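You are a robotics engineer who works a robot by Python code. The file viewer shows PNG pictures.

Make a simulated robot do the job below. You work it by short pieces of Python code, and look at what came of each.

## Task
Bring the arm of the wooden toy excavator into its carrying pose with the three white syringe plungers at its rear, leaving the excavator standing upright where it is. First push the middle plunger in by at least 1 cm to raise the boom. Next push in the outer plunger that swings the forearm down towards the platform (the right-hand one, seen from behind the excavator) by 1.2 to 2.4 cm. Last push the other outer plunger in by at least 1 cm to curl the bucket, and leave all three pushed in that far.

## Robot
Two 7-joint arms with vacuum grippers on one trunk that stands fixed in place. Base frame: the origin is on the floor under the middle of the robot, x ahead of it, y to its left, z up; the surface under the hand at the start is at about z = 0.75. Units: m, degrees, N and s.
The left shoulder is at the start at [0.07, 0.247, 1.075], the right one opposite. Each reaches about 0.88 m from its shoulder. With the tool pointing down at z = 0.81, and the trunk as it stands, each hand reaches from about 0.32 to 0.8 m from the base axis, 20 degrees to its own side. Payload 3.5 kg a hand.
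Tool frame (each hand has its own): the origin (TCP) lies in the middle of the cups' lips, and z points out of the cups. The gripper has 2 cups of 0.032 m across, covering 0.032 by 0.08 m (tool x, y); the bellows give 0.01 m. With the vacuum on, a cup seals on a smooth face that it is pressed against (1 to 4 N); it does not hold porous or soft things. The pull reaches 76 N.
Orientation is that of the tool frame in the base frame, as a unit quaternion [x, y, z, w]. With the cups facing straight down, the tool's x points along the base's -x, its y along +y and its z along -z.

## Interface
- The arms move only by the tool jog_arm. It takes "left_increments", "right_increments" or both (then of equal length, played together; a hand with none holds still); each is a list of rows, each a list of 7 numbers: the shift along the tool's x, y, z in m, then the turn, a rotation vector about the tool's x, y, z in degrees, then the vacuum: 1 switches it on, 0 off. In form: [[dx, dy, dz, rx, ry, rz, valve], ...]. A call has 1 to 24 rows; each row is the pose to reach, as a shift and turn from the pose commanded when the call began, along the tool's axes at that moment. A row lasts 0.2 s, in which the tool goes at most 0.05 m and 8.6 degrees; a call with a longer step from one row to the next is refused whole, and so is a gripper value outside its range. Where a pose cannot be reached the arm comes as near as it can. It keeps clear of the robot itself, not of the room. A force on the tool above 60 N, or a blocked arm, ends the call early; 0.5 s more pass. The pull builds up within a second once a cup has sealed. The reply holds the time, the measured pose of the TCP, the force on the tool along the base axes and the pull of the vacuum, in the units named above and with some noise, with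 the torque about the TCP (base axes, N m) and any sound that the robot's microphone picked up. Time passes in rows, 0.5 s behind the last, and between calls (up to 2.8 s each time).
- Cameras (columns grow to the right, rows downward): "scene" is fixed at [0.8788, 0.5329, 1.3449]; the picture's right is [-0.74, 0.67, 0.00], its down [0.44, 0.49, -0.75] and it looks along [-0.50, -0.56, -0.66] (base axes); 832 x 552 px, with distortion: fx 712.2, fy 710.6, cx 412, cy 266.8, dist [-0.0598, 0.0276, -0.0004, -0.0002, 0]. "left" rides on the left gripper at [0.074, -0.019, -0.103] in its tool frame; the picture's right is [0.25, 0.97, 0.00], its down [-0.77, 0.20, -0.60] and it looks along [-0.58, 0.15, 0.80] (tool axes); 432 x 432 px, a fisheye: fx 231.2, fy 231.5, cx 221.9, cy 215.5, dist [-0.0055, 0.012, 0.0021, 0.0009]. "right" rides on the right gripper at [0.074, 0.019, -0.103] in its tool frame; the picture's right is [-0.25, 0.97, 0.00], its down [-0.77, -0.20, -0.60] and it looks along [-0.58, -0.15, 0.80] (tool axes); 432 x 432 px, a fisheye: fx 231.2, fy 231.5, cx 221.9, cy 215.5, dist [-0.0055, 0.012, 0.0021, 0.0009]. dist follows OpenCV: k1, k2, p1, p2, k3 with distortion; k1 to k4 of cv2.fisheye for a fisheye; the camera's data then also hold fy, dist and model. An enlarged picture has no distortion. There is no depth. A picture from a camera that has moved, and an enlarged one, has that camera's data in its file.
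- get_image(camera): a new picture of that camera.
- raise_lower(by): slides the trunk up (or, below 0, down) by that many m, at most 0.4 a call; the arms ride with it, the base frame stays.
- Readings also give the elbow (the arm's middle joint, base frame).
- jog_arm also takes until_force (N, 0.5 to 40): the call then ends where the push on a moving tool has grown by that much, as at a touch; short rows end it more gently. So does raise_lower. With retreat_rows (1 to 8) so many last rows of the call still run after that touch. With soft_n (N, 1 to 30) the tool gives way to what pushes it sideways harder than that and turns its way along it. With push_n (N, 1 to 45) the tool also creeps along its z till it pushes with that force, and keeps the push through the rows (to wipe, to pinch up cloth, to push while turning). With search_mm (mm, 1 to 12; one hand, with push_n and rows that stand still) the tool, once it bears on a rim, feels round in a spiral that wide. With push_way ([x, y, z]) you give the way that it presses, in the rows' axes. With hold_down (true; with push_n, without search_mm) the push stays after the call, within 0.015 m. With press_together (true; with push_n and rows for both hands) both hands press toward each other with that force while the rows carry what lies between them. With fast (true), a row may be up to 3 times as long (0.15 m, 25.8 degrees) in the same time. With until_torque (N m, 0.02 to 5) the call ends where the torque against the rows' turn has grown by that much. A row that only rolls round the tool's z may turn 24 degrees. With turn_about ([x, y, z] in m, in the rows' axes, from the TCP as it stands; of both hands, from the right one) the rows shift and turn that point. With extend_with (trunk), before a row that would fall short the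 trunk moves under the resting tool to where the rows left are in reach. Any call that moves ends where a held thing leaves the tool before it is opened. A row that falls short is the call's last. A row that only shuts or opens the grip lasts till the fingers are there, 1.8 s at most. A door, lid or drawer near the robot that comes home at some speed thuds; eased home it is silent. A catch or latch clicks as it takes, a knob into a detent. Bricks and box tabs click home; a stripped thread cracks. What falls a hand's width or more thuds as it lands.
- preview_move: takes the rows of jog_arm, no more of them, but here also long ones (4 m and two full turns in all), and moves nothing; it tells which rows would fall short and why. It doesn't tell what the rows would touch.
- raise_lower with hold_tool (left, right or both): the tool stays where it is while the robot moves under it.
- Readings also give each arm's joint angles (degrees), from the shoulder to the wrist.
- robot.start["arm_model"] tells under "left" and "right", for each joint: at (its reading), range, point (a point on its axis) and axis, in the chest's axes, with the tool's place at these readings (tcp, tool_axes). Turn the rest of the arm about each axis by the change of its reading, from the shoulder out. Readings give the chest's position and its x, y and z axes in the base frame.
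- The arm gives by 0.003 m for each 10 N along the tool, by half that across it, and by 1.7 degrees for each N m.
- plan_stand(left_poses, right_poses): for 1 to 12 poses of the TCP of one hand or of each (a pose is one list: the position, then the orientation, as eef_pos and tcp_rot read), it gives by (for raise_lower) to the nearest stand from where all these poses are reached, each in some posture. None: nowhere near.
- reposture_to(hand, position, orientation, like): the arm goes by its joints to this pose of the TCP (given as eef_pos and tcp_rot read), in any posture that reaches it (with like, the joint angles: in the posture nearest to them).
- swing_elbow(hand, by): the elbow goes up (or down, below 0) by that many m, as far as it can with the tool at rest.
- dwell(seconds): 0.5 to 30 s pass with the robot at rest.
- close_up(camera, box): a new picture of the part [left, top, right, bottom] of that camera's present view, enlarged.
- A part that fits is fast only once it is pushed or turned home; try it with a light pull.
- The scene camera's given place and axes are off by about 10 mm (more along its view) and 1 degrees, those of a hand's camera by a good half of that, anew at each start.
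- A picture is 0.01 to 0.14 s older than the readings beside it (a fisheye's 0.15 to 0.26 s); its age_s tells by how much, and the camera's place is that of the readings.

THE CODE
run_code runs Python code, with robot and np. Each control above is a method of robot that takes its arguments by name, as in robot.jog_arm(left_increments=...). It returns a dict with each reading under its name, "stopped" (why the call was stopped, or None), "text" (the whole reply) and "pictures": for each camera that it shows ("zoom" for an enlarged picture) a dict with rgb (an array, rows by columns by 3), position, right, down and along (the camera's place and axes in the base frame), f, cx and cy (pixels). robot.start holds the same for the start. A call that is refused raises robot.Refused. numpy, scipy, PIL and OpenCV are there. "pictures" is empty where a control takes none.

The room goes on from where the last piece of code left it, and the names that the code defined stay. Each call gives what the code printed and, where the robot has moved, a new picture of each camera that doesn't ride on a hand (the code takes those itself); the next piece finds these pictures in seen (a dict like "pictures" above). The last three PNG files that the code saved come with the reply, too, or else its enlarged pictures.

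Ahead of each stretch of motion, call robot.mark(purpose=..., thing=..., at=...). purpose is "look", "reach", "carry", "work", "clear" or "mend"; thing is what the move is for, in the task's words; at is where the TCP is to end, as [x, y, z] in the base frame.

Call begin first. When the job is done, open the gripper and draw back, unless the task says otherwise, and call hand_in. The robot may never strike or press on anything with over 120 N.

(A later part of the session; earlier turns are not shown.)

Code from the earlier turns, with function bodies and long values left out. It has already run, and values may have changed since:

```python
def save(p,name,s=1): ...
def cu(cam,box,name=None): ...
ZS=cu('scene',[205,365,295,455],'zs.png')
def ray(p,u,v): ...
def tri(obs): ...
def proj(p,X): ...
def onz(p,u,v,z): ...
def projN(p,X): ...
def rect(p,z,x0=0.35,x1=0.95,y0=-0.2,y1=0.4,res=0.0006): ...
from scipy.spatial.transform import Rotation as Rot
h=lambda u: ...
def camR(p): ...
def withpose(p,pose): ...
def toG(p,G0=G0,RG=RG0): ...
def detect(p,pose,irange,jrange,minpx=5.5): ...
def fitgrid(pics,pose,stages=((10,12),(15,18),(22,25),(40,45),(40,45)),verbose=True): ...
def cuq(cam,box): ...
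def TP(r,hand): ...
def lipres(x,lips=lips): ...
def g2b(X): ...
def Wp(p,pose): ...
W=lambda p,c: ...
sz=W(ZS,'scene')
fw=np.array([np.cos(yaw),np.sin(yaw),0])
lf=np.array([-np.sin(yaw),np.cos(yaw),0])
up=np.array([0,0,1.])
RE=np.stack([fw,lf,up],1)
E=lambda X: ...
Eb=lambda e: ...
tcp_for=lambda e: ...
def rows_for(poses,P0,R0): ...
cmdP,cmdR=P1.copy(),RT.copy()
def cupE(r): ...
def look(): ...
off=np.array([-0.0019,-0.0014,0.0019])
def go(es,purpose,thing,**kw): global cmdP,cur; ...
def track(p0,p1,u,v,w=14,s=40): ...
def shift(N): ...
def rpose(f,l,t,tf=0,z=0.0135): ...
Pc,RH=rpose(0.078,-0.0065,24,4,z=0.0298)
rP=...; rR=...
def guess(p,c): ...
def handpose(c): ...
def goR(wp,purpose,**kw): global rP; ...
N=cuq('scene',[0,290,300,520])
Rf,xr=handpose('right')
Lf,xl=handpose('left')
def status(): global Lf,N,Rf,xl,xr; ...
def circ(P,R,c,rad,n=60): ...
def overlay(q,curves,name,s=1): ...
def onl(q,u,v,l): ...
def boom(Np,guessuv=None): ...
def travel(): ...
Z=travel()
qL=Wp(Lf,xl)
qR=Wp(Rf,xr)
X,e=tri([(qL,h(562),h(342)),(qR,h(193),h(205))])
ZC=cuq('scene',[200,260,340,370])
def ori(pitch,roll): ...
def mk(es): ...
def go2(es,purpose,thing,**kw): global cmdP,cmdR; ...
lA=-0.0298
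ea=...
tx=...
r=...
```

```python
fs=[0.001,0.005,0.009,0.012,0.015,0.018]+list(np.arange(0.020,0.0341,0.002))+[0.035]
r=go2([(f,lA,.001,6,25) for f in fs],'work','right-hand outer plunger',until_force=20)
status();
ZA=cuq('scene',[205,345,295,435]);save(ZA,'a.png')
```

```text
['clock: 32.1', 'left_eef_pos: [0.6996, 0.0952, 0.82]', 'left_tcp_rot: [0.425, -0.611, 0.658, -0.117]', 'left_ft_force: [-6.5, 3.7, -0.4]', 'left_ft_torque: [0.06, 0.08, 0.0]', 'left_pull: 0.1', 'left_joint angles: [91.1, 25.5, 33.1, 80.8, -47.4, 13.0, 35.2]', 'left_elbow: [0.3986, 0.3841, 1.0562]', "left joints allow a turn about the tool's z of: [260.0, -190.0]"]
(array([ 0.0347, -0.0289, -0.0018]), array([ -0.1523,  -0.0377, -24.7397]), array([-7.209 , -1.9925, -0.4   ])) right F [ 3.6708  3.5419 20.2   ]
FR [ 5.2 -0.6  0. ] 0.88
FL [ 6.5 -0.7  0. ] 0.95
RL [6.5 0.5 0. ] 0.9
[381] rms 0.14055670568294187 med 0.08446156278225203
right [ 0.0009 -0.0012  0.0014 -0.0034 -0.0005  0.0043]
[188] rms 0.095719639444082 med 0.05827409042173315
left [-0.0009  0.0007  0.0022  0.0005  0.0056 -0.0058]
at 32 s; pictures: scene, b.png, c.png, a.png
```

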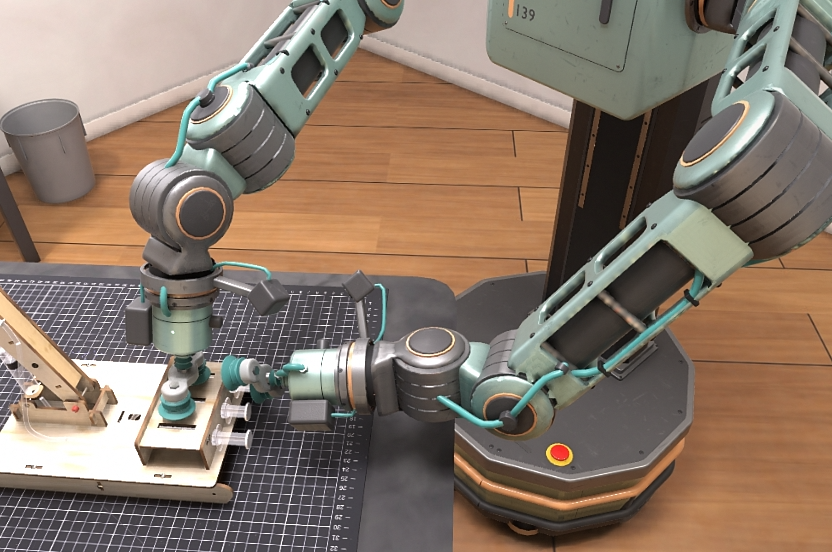

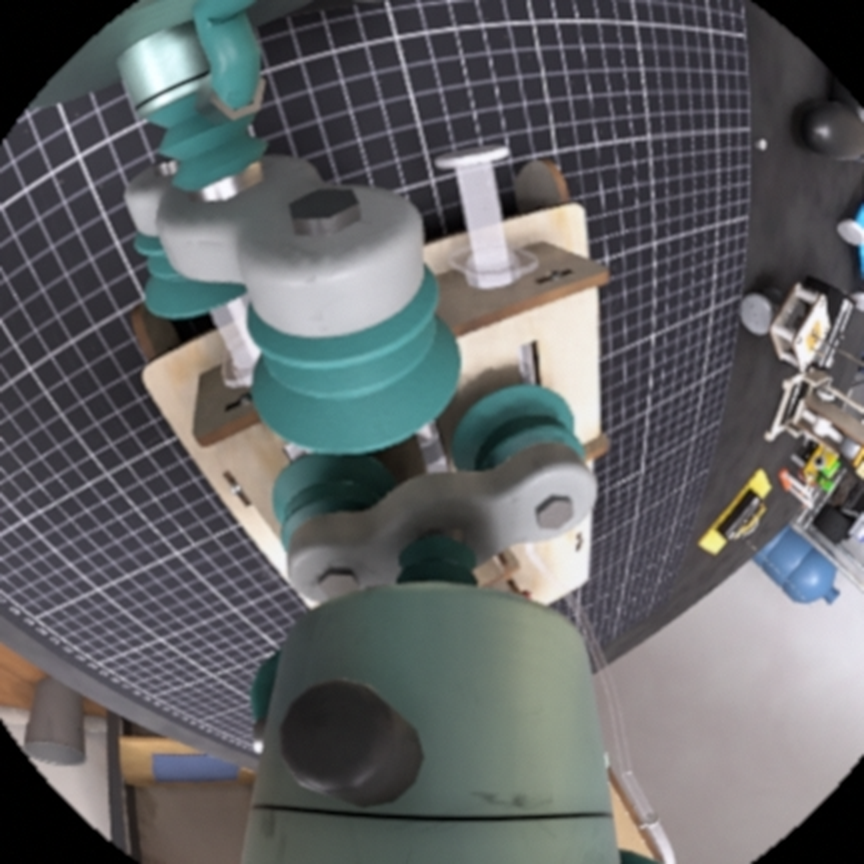

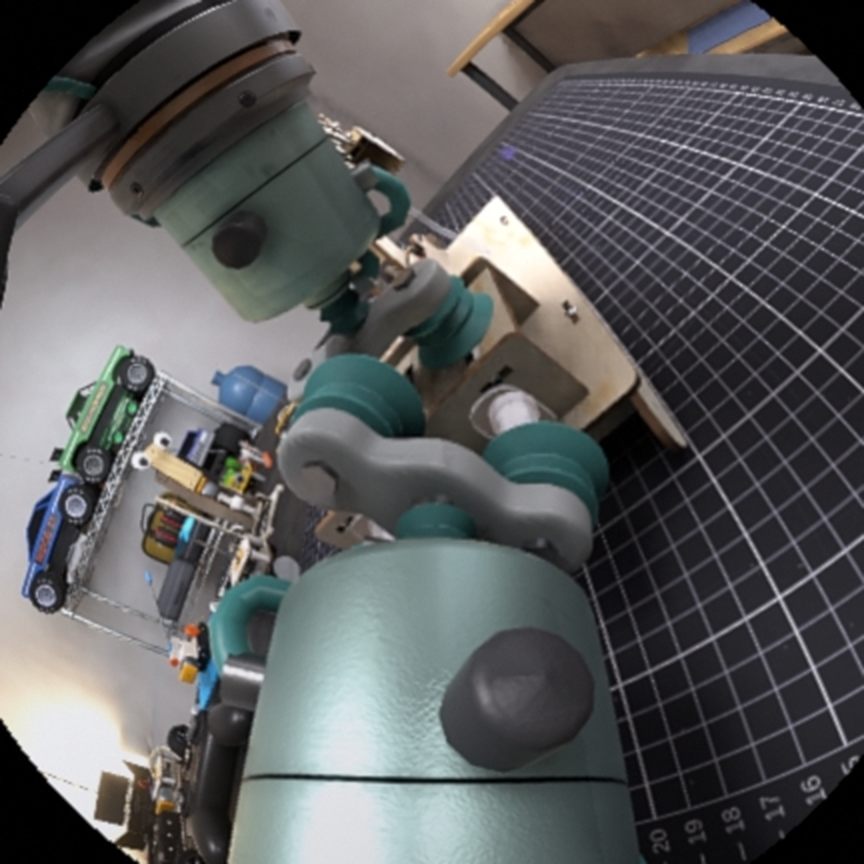

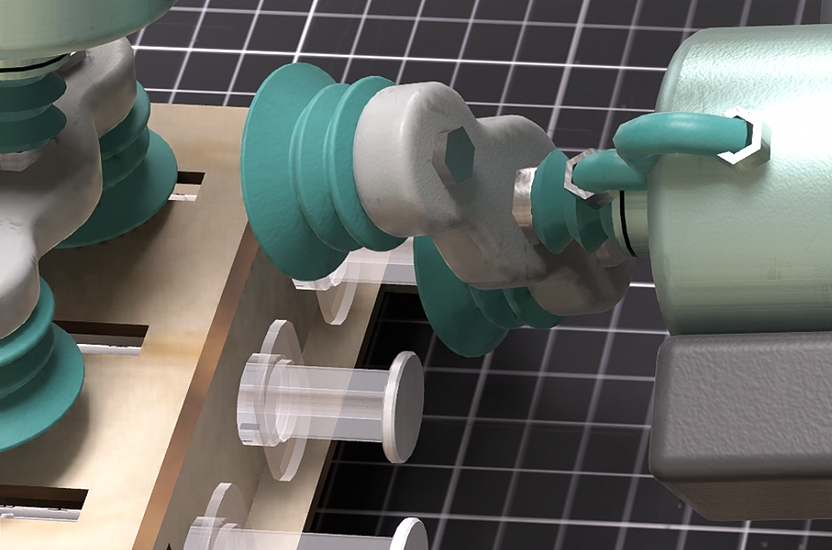

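```python
r=go2([(f,lA,.001,6,25) for f in np.linspace(0.0364,0.046,8)],'work','right-hand outer plunger',until_force=8)
status();
ZA=cuq('scene',[195,345,285,435]);save(ZA,'a.png')
```

```text
['clock: 34.1', 'left_eef_pos: [0.7078, 0.0879, 0.8197]', 'left_tcp_rot: [0.427, -0.61, 0.658, -0.114]', 'left_ft_force: [-6.2, 4.0, -1.0]', 'left_ft_torque: [0.0, 0.03, -0.03]', 'left_pull: 0.1', 'left_joint angles: [90.6, 24.3, 33.9, 78.6, -46.4, 12.6, 36.9]', 'left_elbow: [0.4022, 0.3781, 1.0529]', "left joints allow a turn about the tool's z of: [260.0, -190.0]"]
(array([ 0.0456, -0.0285, -0.002 ]), array([ -0.2382,   0.0279, -25.1545]), array([-7.2098, -1.5682, -1.    ])) right F [ 5.0186  1.0694 19.9   ]
FR [ 5.3 -0.7  0. ] 0.89
FL [ 6.6 -0.7  0. ] 0.93
RL [6.6 0.5 0. ] 0.93
[373] rms 0.13876236112791648 med 0.08278536891364752
right [ 0.0009 -0.0012  0.0014 -0.0036 -0.0006  0.0042]
[194] rms 0.09639367626233925 med 0.05711812742953981
left [-0.0002  0.0003  0.0029  0.0003  0.0059 -0.0048]
at 34 s; pictures: scene, b.png, c.png, a.png
```

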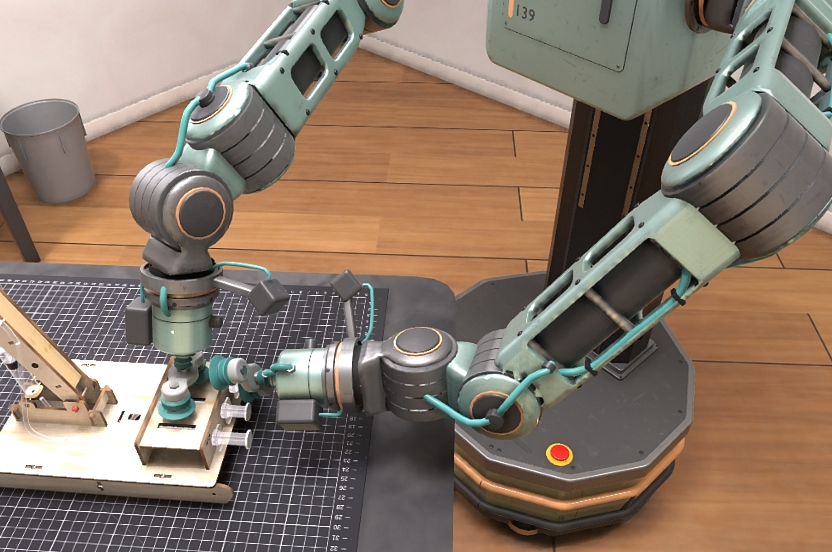

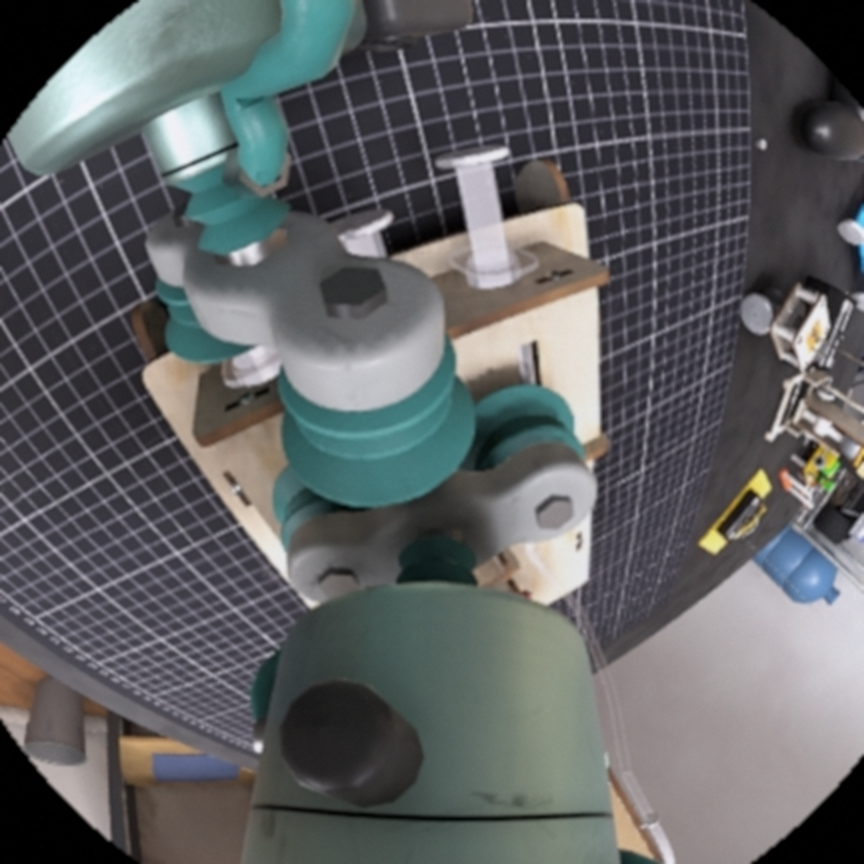

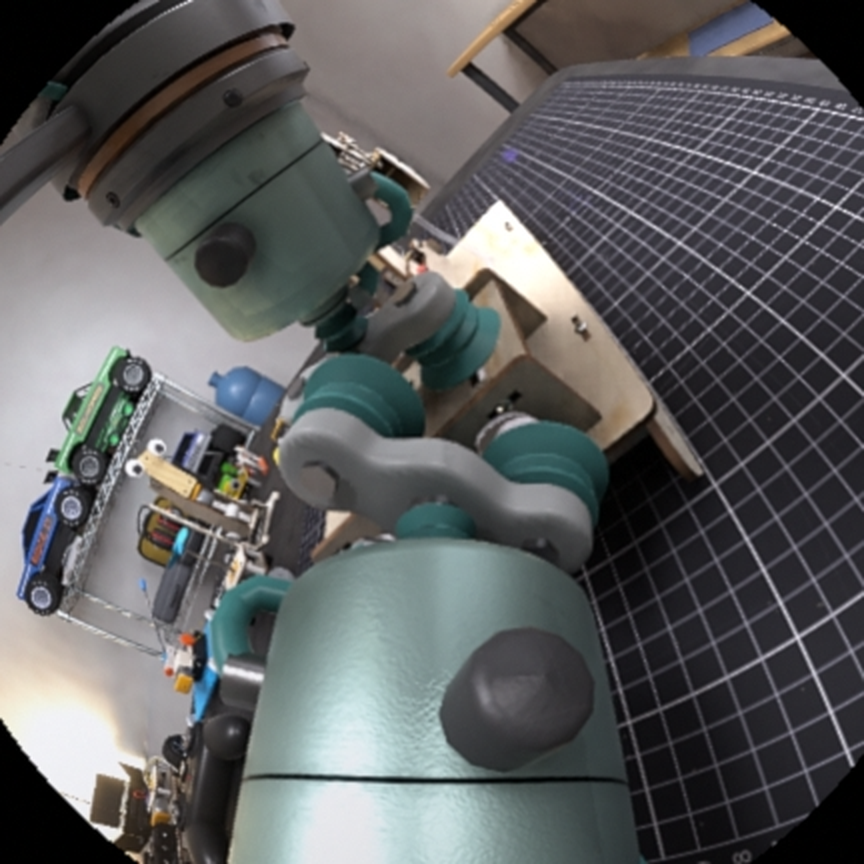

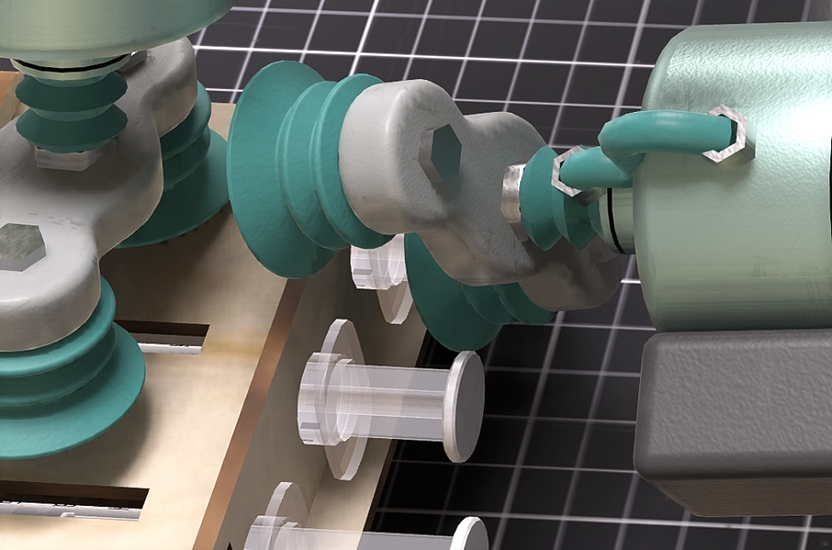

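```python
lB=0.0316
eb=[(f,lA,.001,6,25) for f in (0.043,0.037,0.031,0.025,0.019,0.012)]
ec=[(0.006,-0.028,.001,6,25),(0.002,-0.021,.001,5.6,22),(0.0,-0.010,.001,5,17),(-0.001,0.003,.001,4,11),(-0.001,0.016,.001,3,6),(0.0,0.026,.001,2.3,2),(0.002,lB-0.0005,.001,2,0),(0.005,lB,.001,2,0)]
tx=robot.preview_move(left_increments=rows_for(mk(eb+ec+[(f,lB,.001,2,0) for f in (0.02,0.04,0.05,0.056)]),cmdP,cmdR))['text'];print(tx)
if tx.startswith('every'):
    r=go2(eb,'clear','right-hand outer plunger')
    r=go2(ec,'reach','left-hand outer plunger')
    status();print(boom(N))
    Z=travel();save(Z,'a.png')
```

```text
every row is in reach
['clock: 35.7', 'left_eef_pos: [0.6858, 0.1083, 0.8206]', 'left_tcp_rot: [0.426, -0.61, 0.658, -0.115]', 'left_ft_force: [-0.2, -0.5, -0.1]', 'left_ft_torque: [-0.02, 0.05, 0.01]', 'left_pull: 0.0', 'left_joint angles: [92.0, 28.0, 31.8, 84.5, -49.2, 13.0, 33.2]', 'left_elbow: [0.3936, 0.3976, 1.0581]', "left joints allow a turn about the tool's z of: [230.0, -190.0]"]
(array([ 0.0156, -0.0296, -0.0011]), array([ -0.176 ,   0.02  , -25.0092]), array([ 0.213 , -0.4946, -0.1   ])) right F [ 4.0299  0.3606 20.7   ]
['clock: 37.6', 'left_eef_pos: [0.716, 0.1521, 0.8238]', 'left_tcp_rot: [-0.274, 0.664, -0.642, 0.266]', 'left_ft_force: [0.0, -0.3, 0.1]', 'left_ft_torque: [-0.03, -0.02, 0.03]', 'left_pull: 0.0', 'left_joint angles: [89.5, 27.0, 27.2, 72.5, -57.3, 8.9, 15.7]', 'left_elbow: [0.3938, 0.3937, 1.0469]', "left joints allow a turn about the tool's z of: [210.0, -220.0]"]
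(array([ 0.0075,  0.0329, -0.0003]), array([ 4.1038, -0.0321,  0.0801]), array([ 0.2125, -0.2118,  0.1   ])) right F [ 2.9689  0.5709 20.4   ]
FR [ 5.2 -0.8  0. ] 0.9
FL [ 6.4 -0.8  0. ] 0.93
RL [6.5 0.4 0. ] 0.97
[346] rms 0.19806881023078982 med 0.0796615702311243
right [ 0.001  -0.0011  0.0013 -0.0035 -0.0003  0.0036]
[167] rms 0.09844509089219337 med 0.05750729624182327
left [ 0.001  -0.0007  0.0033 -0.0039  0.0067 -0.002 ]
(array([0.1731, 0.022 , 0.0174]), array([0.195 , 0.017 , 0.0705]), np.float64(0.05735630244971193), np.float64(67.60151454549506), np.float32(0.85917354), np.float32(0.9583594))
wall screw L [ 6.5  0.  -0.9] 0.9082163
wall screw R [ 5.9 -0.  -0.9] 0.82552177
at 38 s; pictures: scene, b.png, c.png, a.png
```

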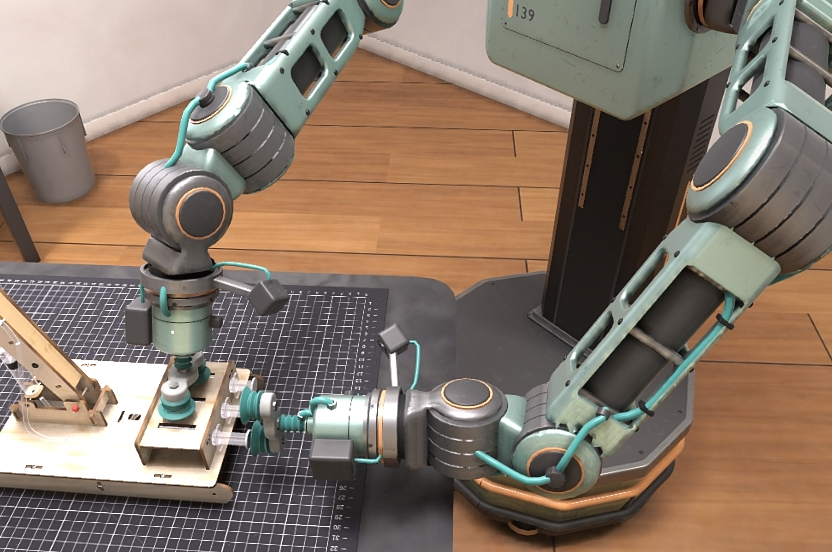

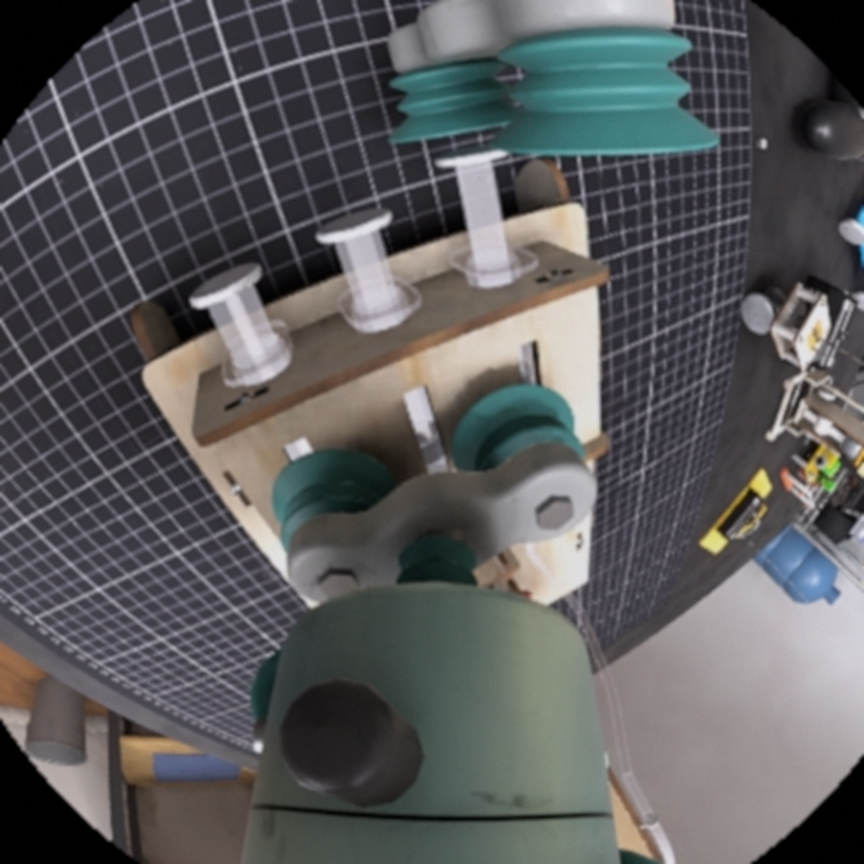

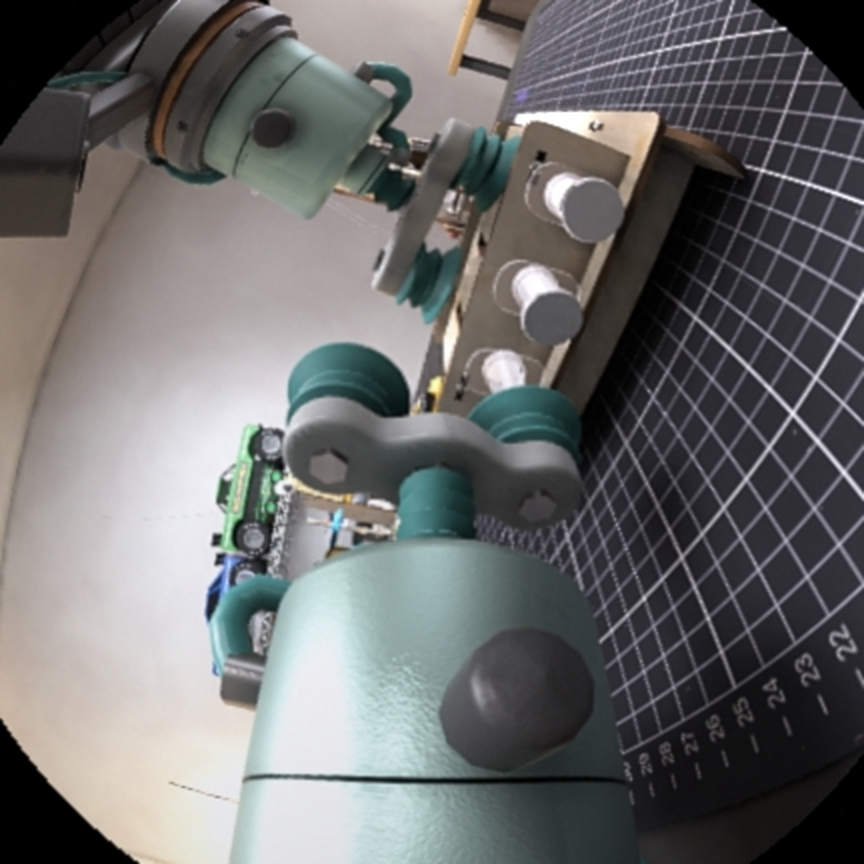

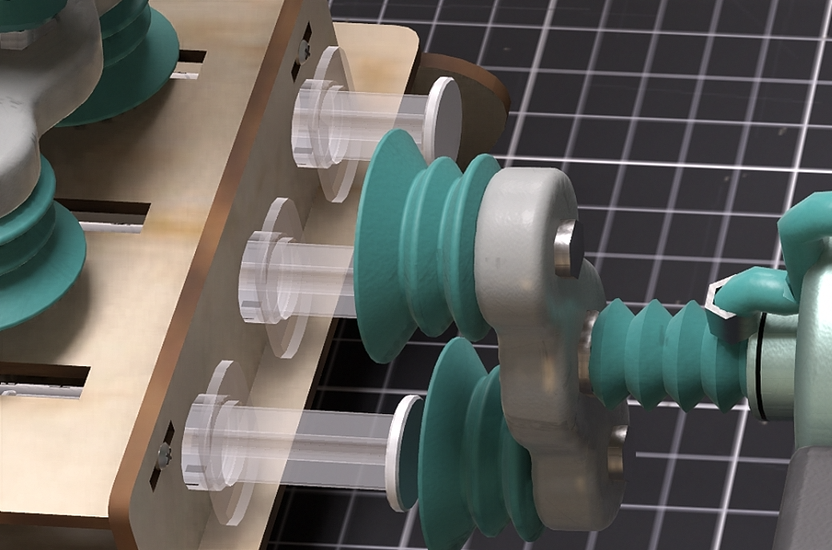

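```python
qL=Wp(Lf,xl);qR=Wp(Rf,xr)
X,e=tri([(qL,h(594),h(210)),(qR,h(226),h(283)),(sz,448,129)]);print('capA',E(X),e)
X,e=tri([(qL,h(552),h(318)),(qR,h(354),h(224))]);print('capM',E(X),e)
fs=[0.009,0.013,0.017,0.020,0.023,0.026]+list(np.arange(0.028,0.0481,0.002))+[0.049]
r=go2([(f,lB,.001,2,0) for f in fs],'work','left-hand outer plunger',until_force=16)
status();
ZB=cuq('scene',[195,375,285,465]);save(ZB,'a.png')
```

```text
capA [ 0.0205 -0.0299 -0.0001] [np.float64(0.1), np.float64(0.6), np.float64(0.5)]
capM [0.0198 0.0011 0.0001] [np.float64(0.0), np.float64(0.0)]
['clock: 41.5', 'left_eef_pos: [0.7436, 0.1237, 0.822]', 'left_tcp_rot: [-0.276, 0.667, -0.64, 0.265]', 'left_ft_force: [-5.3, 4.8, 1.1]', 'left_ft_torque: [0.08, 0.12, -0.02]', 'left_pull: 0.0', 'left_joint angles: [87.2, 22.2, 30.1, 64.4, -53.3, 8.4, 20.4]', 'left_elbow: [0.4047, 0.3656, 1.0321]', "left joints allow a turn about the tool's z of: [270.0, -220.0]"]
(array([ 0.0469,  0.0324, -0.0021]), array([ 3.6385, -0.0723,  0.0079]), array([-7.1412, -0.366 ,  1.1   ])) right F [ 3.0382  1.3488 20.2   ]
FR [ 5.2 -0.9  0. ] 0.91
FL [ 6.5 -0.9  0. ] 0.96
RL [6.6 0.4 0. ] 0.95
[316] rms 0.12265206064557449 med 0.07666325224164439
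right [ 0.001  -0.0011  0.0014 -0.0033 -0.      0.0033]
[120] rms 0.10266806296609594 med 0.06404659525790635
left [-0.0005 -0.0028  0.0035 -0.0006  0.0058 -0.0055]
at 42 s; pictures: scene, b.png, c.png, a.png
```

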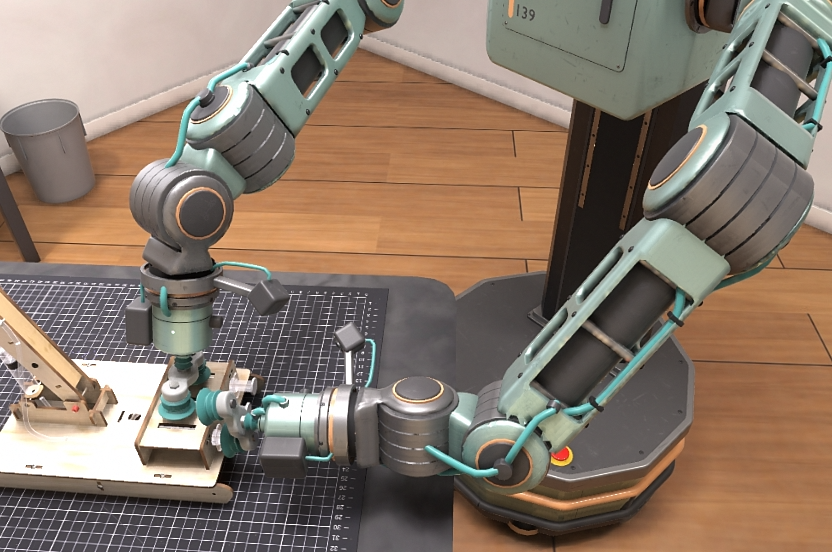

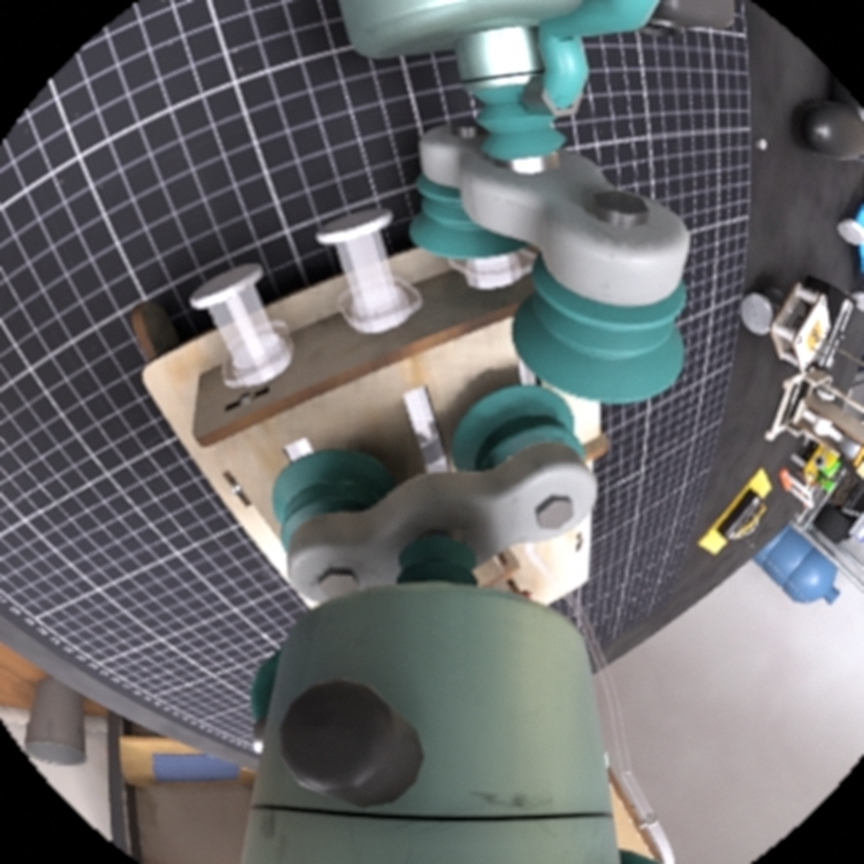

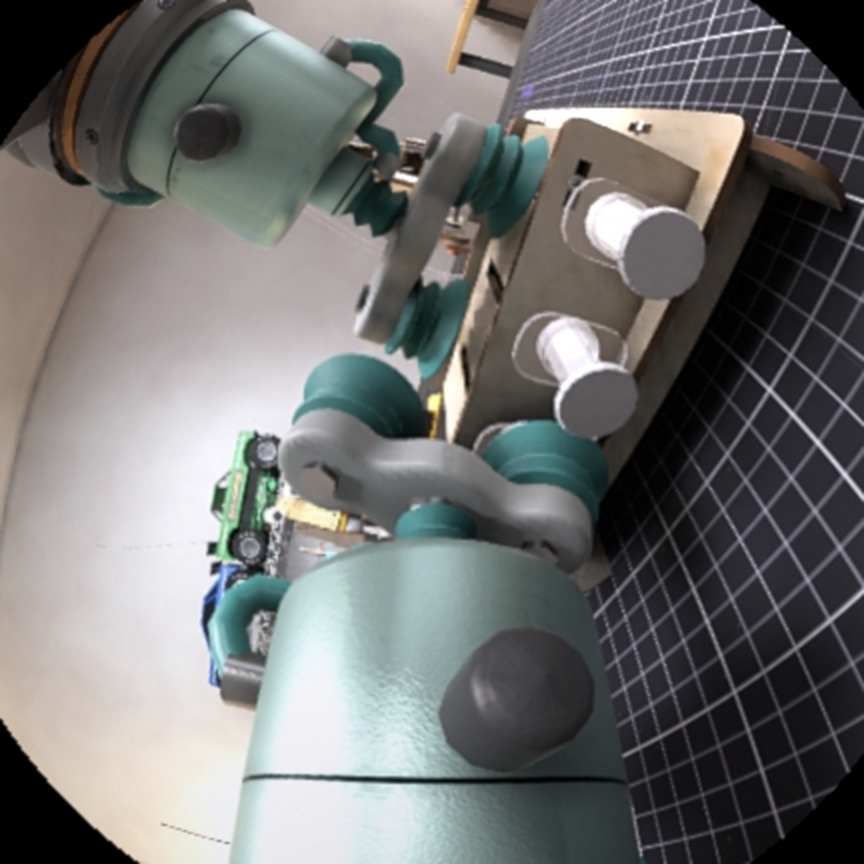

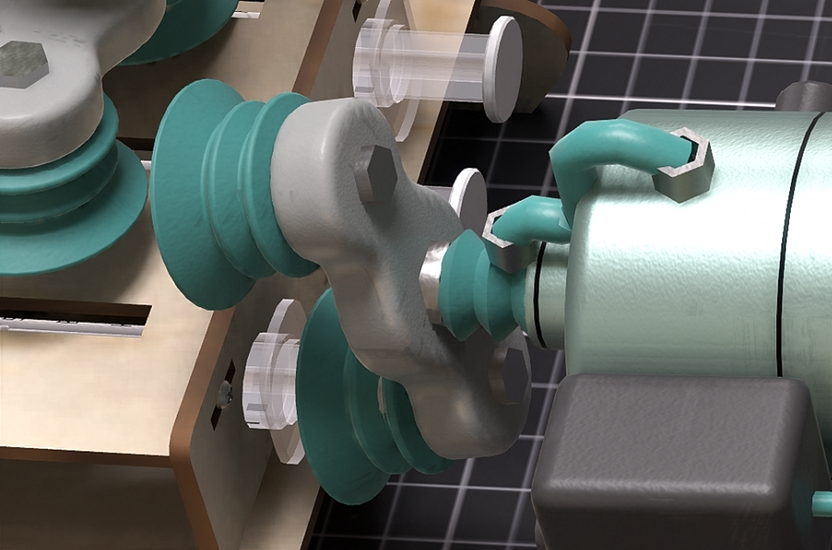

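```python
r=go2([(f,lB,.001,2,0) for f in (0.050,0.0509,0.0517)],'work','left-hand outer plunger',until_force=6)
r=go2([(f,lB,.001,2,0) for f in (0.049,0.043,0.037,0.031,0.025,0.018,0.010,0.0)],'clear','left-hand outer plunger')
status();print(boom(N))
Z=travel();save(Z,'a.png')
```

```text
['clock: 42.5', 'left_eef_pos: [0.7465, 0.1214, 0.8213]', 'left_tcp_rot: [-0.276, 0.666, -0.64, 0.265]', 'left_ft_force: [-4.6, 5.6, 0.2]', 'left_ft_torque: [0.07, 0.08, 0.02]', 'left_pull: 0.0', 'left_joint angles: [87.0, 21.9, 30.3, 63.8, -53.1, 8.4, 20.7]', 'left_elbow: [0.4063, 0.3625, 1.0324]', "left joints allow a turn about the tool's z of: [270.0, -220.0]"]
(array([ 0.0506,  0.0328, -0.0028]), array([ 3.7119, -0.1016, -0.0246]), array([-7.2137,  0.6945,  0.2   ])) right F [ 4.5941  1.2101 19.8   ]
['clock: 44.5', 'left_eef_pos: [0.7117, 0.1549, 0.8231]', 'left_tcp_rot: [-0.276, 0.664, -0.642, 0.266]', 'left_ft_force: [-0.3, 0.3, 0.6]', 'left_ft_torque: [-0.02, -0.02, 0.03]', 'left_pull: 0.2', 'left_joint angles: [89.8, 27.4, 26.8, 73.3, -57.7, 9.0, 15.3]', 'left_elbow: [0.3921, 0.3964, 1.0439]', "left joints allow a turn about the tool's z of: [210.0, -220.0]"]
(array([ 0.0024,  0.0318, -0.001 ]), array([ 4.0429, -0.1738, -0.0774]), array([-0.4243, -0.0007,  0.6   ])) right F [ 3.3936  0.2888 20.2   ]
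FR [ 5.2 -1.   0. ] 0.91
FL [ 6.6 -1.   0. ] 0.97
RL [6.6 0.4 0. ] 0.97
[348] rms 0.19844975464150091 med 0.08090867365704923
right [ 0.001  -0.0012  0.0014 -0.0033 -0.0004  0.0037]
[171] rms 0.08989705087782301 med 0.052812272065253296
left [ 0.0008 -0.0013  0.0023 -0.0029  0.0053 -0.0033]
(array([0.1731, 0.022 , 0.0176]), array([0.195 , 0.017 , 0.0706]), np.float64(0.05729888922617341), np.float64(67.50629424315355), np.float32(0.89121026), np.float32(0.98408896))
wall screw L [ 6.6  0.  -1. ] 0.9222132
wall screw R [ 5.9  0.  -0.9] 0.8264096
at 45 s; pictures: scene, b.png, c.png, a.png
```

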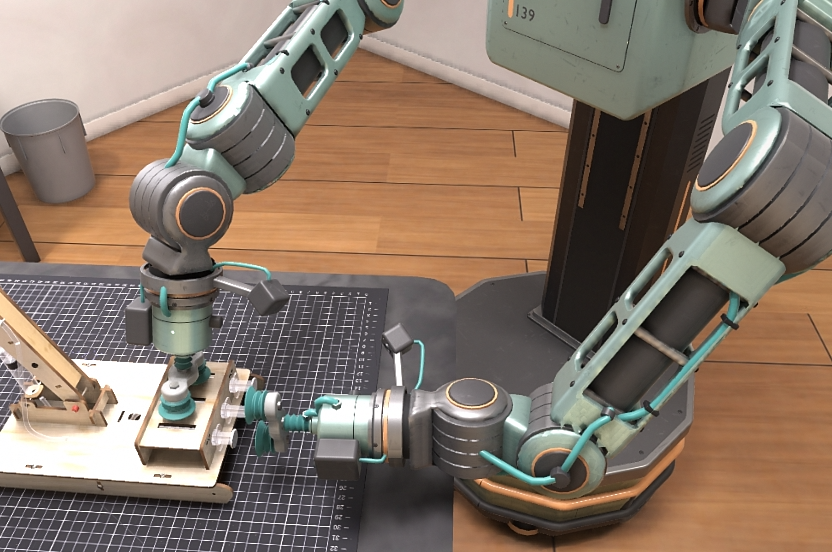

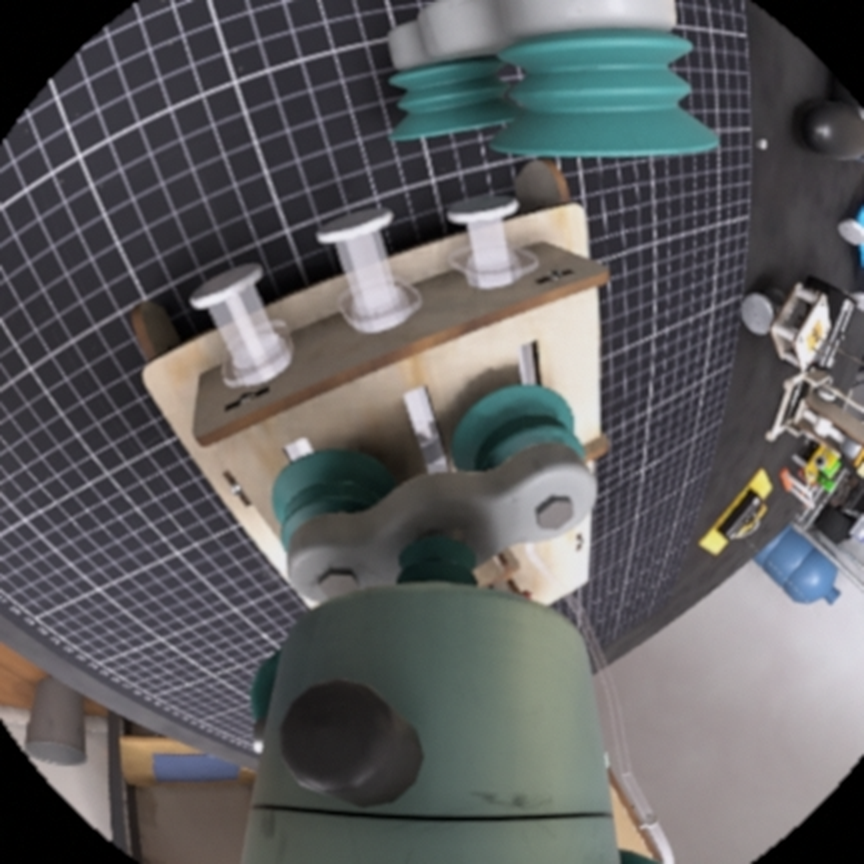

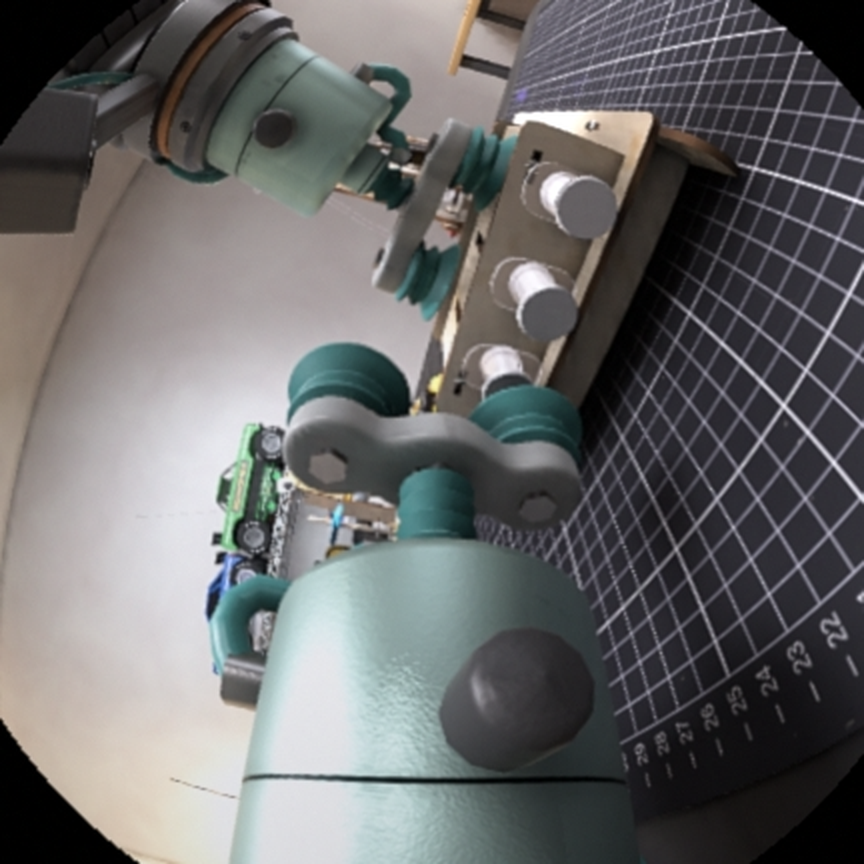

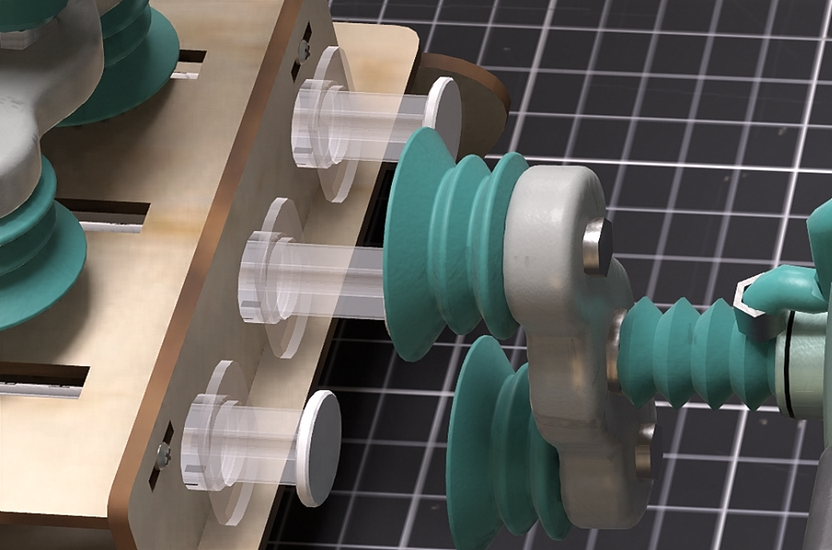

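```python
wr=[(0.078,0.0063,0.003),(0.0785,0.004,0.0095),(0.078,0.0015,0.017),(0.078,-0.001,0.023),(0.078,-0.0065,0.030),(0.078,-0.011,0.042),(0.077,-0.020,0.060),(0.076,-0.035,0.080),(0.075,-0.055,0.100),(0.074,-0.078,0.118),(0.073,-0.098,0.131),(0.072,-0.112,0.138),(0.072,-0.118,0.140)]
n=len(wr);wl=[]
for k in range(1,n+1):
    t=k/n;s=t*t*(3-2*t);wl.append((-0.11*s,lB,0.001+0.06*s*s,2+4*s,0))
pl=mk(wl);prr=[(Eb(e),RH) for e in wr]
kw=dict(left_increments=rows_for(pl,cmdP,cmdR),right_increments=rows_for(prr,rP,rR))
tx=robot.preview_move(**kw)['text'];print(tx)
if tx.startswith('every'):
    robot.mark(purpose='clear',thing='wooden toy excavator',at=[float(v) for v in prr[-1][0]])
    r=robot.jog_arm(**kw);print(r['text']);cmdP,cmdR=pl[-1];rP=prr[-1][0]
    status();print(boom(N));Z=travel();save(Z,'a.png')
    for k,(u,v),l in (('A',(592,131),-0.031),('M',(528,285),0),('B',(449,449),0.031)):
        a,b,c=track(ZS,Z,u,v,w=58,s=170) if v>58 else (0,0,0)
        print(k,(a,b,c),E(onz(sz,a,b,0.8001))-E(onz(sz,u,v,0.8001)))
```

```text
every row is in reach
clock: 48.2
left_eef_pos: [0.6361, 0.2322, 0.8823]
left_tcp_rot: [-0.282, 0.687, -0.618, 0.256]
left_ft_force: [-0.4, -0.6, -0.2]
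left_ft_torque: [0.02, -0.01, 0.01]
left_pull: 0.0
left_joint angles: [109.3, 41.3, 13.7, 98.8, -57.5, 5.1, 6.9]
left_elbow: [0.3386, 0.4779, 1.1366]
right_eef_pos: [0.6559, 0.001, 0.9415]
right_tcp_rot: [0.369, 0.905, 0.18, 0.112]
right_ft_force: [-1.2, -0.5, 0.2]
right_ft_torque: [-0.02, -0.02, -0.02]
right_pull: 0.1
right_joint angles: [126.8, 0.3, 42.0, 80.8, 29.0, -24.3, 46.1]
right_elbow: [0.3698, -0.2282, 1.2725]
left joints allow a turn about the tool's z of: [190.0, -180.0]
right joints allow a turn about the tool's z of: [150.0, -150.0]
trunk travel left (down, up): [-0.571, 0.269]
chest position: [0.0001, 0.0008, 1.0754]
chest axes: [[1.0, 0.0, -0.0001], [0.0, 1.0, -0.0002], [0.0001, 0.0002, 1.0]]
FR [ 5.2 -1.   0. ] 0.9
FL [ 6.6 -1.   0. ] 0.97
RL [6.6 0.4 0. ] 0.96
[456] rms 0.14929363591434103 med 0.11085642595614331
right [ 0.0006  0.0003  0.001  -0.0053 -0.0007  0.0055]
[162] rms 0.1355857918504355 med 0.09902597863327856
left [ 0.0009  0.0019  0.0008 -0.0006  0.0064 -0.0025]
(array([0.1731, 0.022 , 0.0176]), array([0.1951, 0.017 , 0.0705]), np.float64(0.0573054737536048), np.float64(67.43595671364363), np.float32(0.88793105), np.float32(0.98452216))
wall screw L [ 6.6  0.  -1. ] 0.9357789
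wall screw R [ 5.9  0.  -0.9] 0.9437486
A (np.float64(440.2437507510185), np.float64(129.66596165299416), np.float32(0.6617103)) [0.0243 0.0011 0.    ]
M (np.float64(404.9012032225728), np.float64(284.9859940977767), np.float32(0.8651239)) [0.019 0.001 0.   ]
B (np.float64(404.1708127260208), np.float64(286.81845659017563), np.float32(0.77205324)) [ 0.0137 -0.0294  0.    ]
at 48 s; pictures: scene, b.png, c.png, a.png
```

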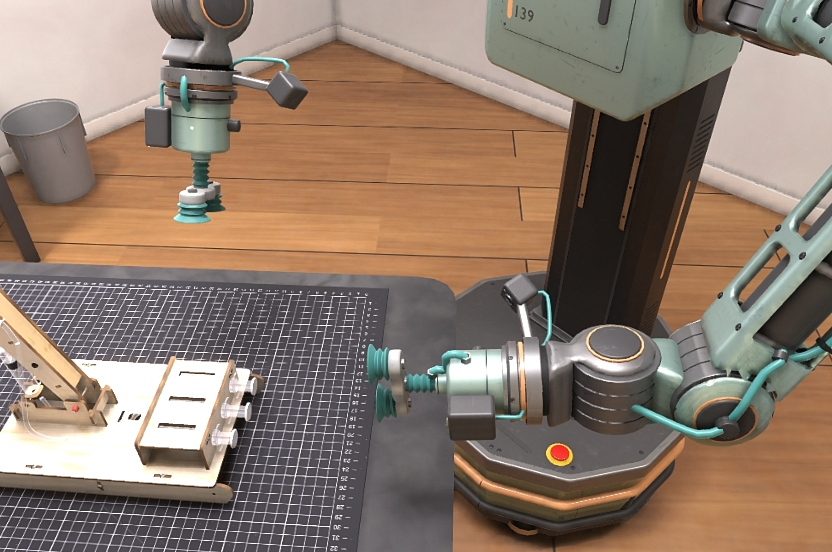

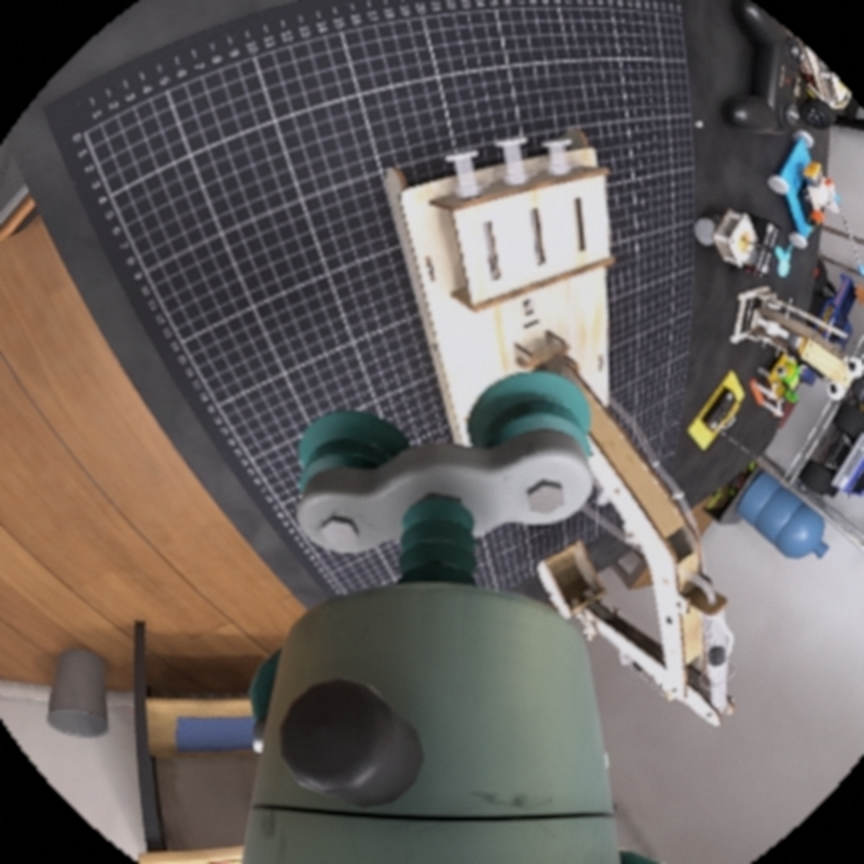

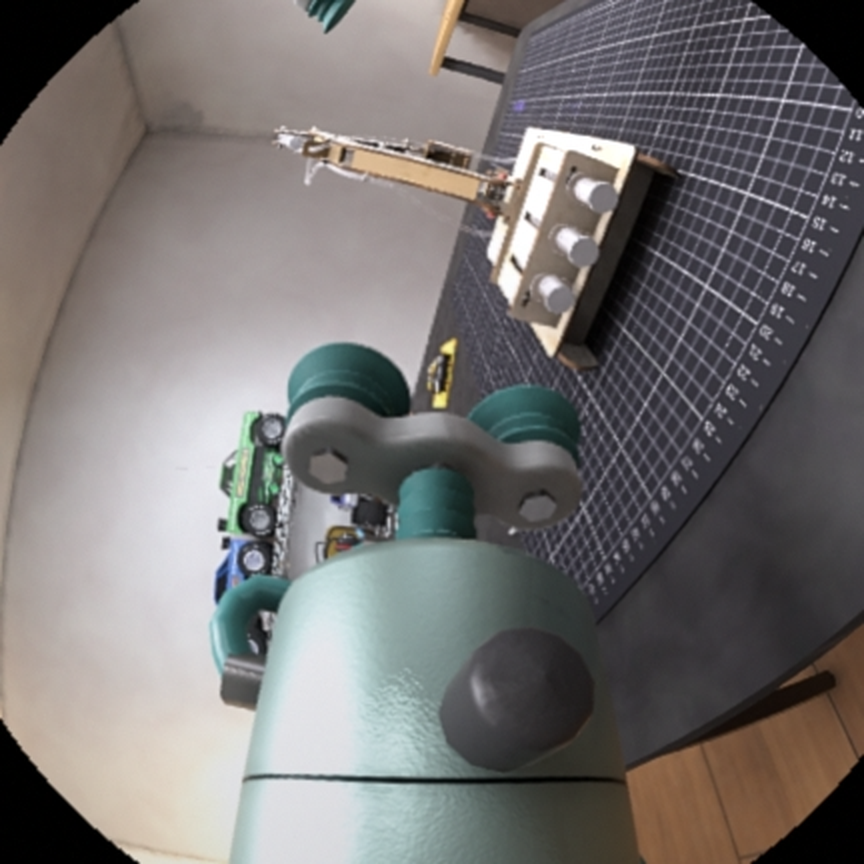

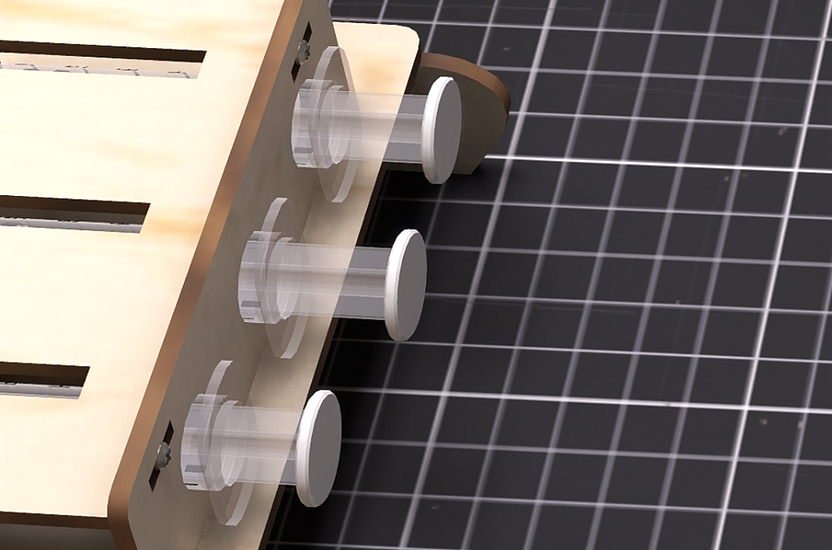

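```python
for k,a,b,body in (('right',(597,131),(447,130),6.0),('middle',(534,285),(412,285),6.2),('left',(455,449),(325,449),6.5)):
    d=E(onz(sz,*b,0.8001))-E(onz(sz,*a,0.8001));print(k,round(d[0]*1000-body,1),'mm')
save(cuq('right',[255,225,385,370]),'a.png',2)
```

```text
right 18.0 mm
middle 12.6 mm
left 12.9 mm
at 48 s; pictures: a.png
```

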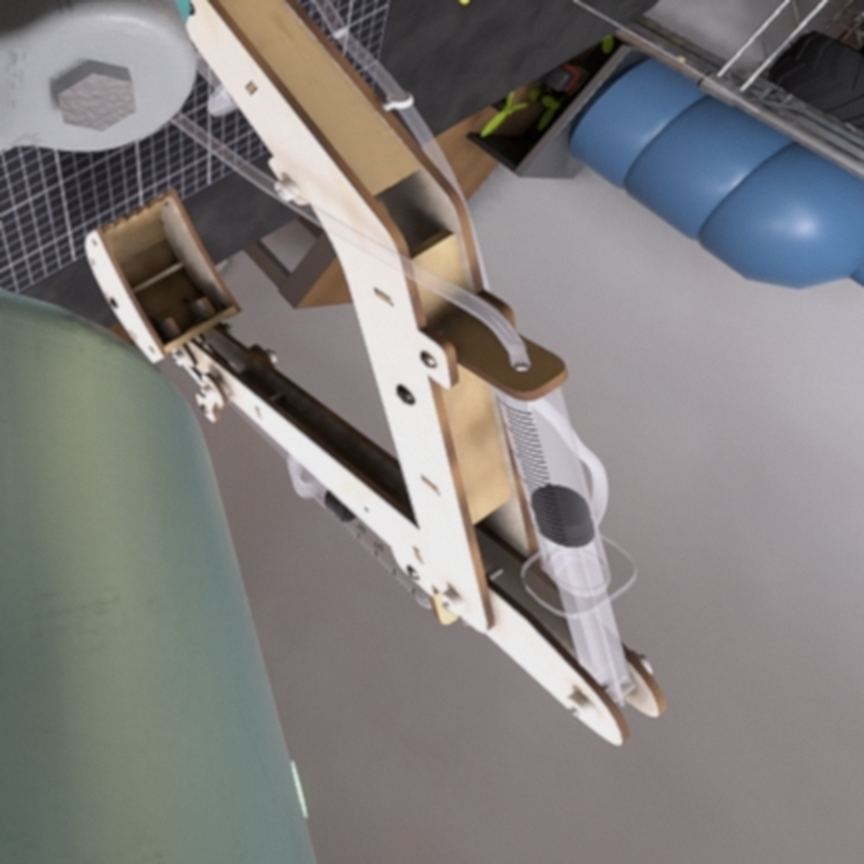

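Request:
hand_in()

```text
Handed in.
```

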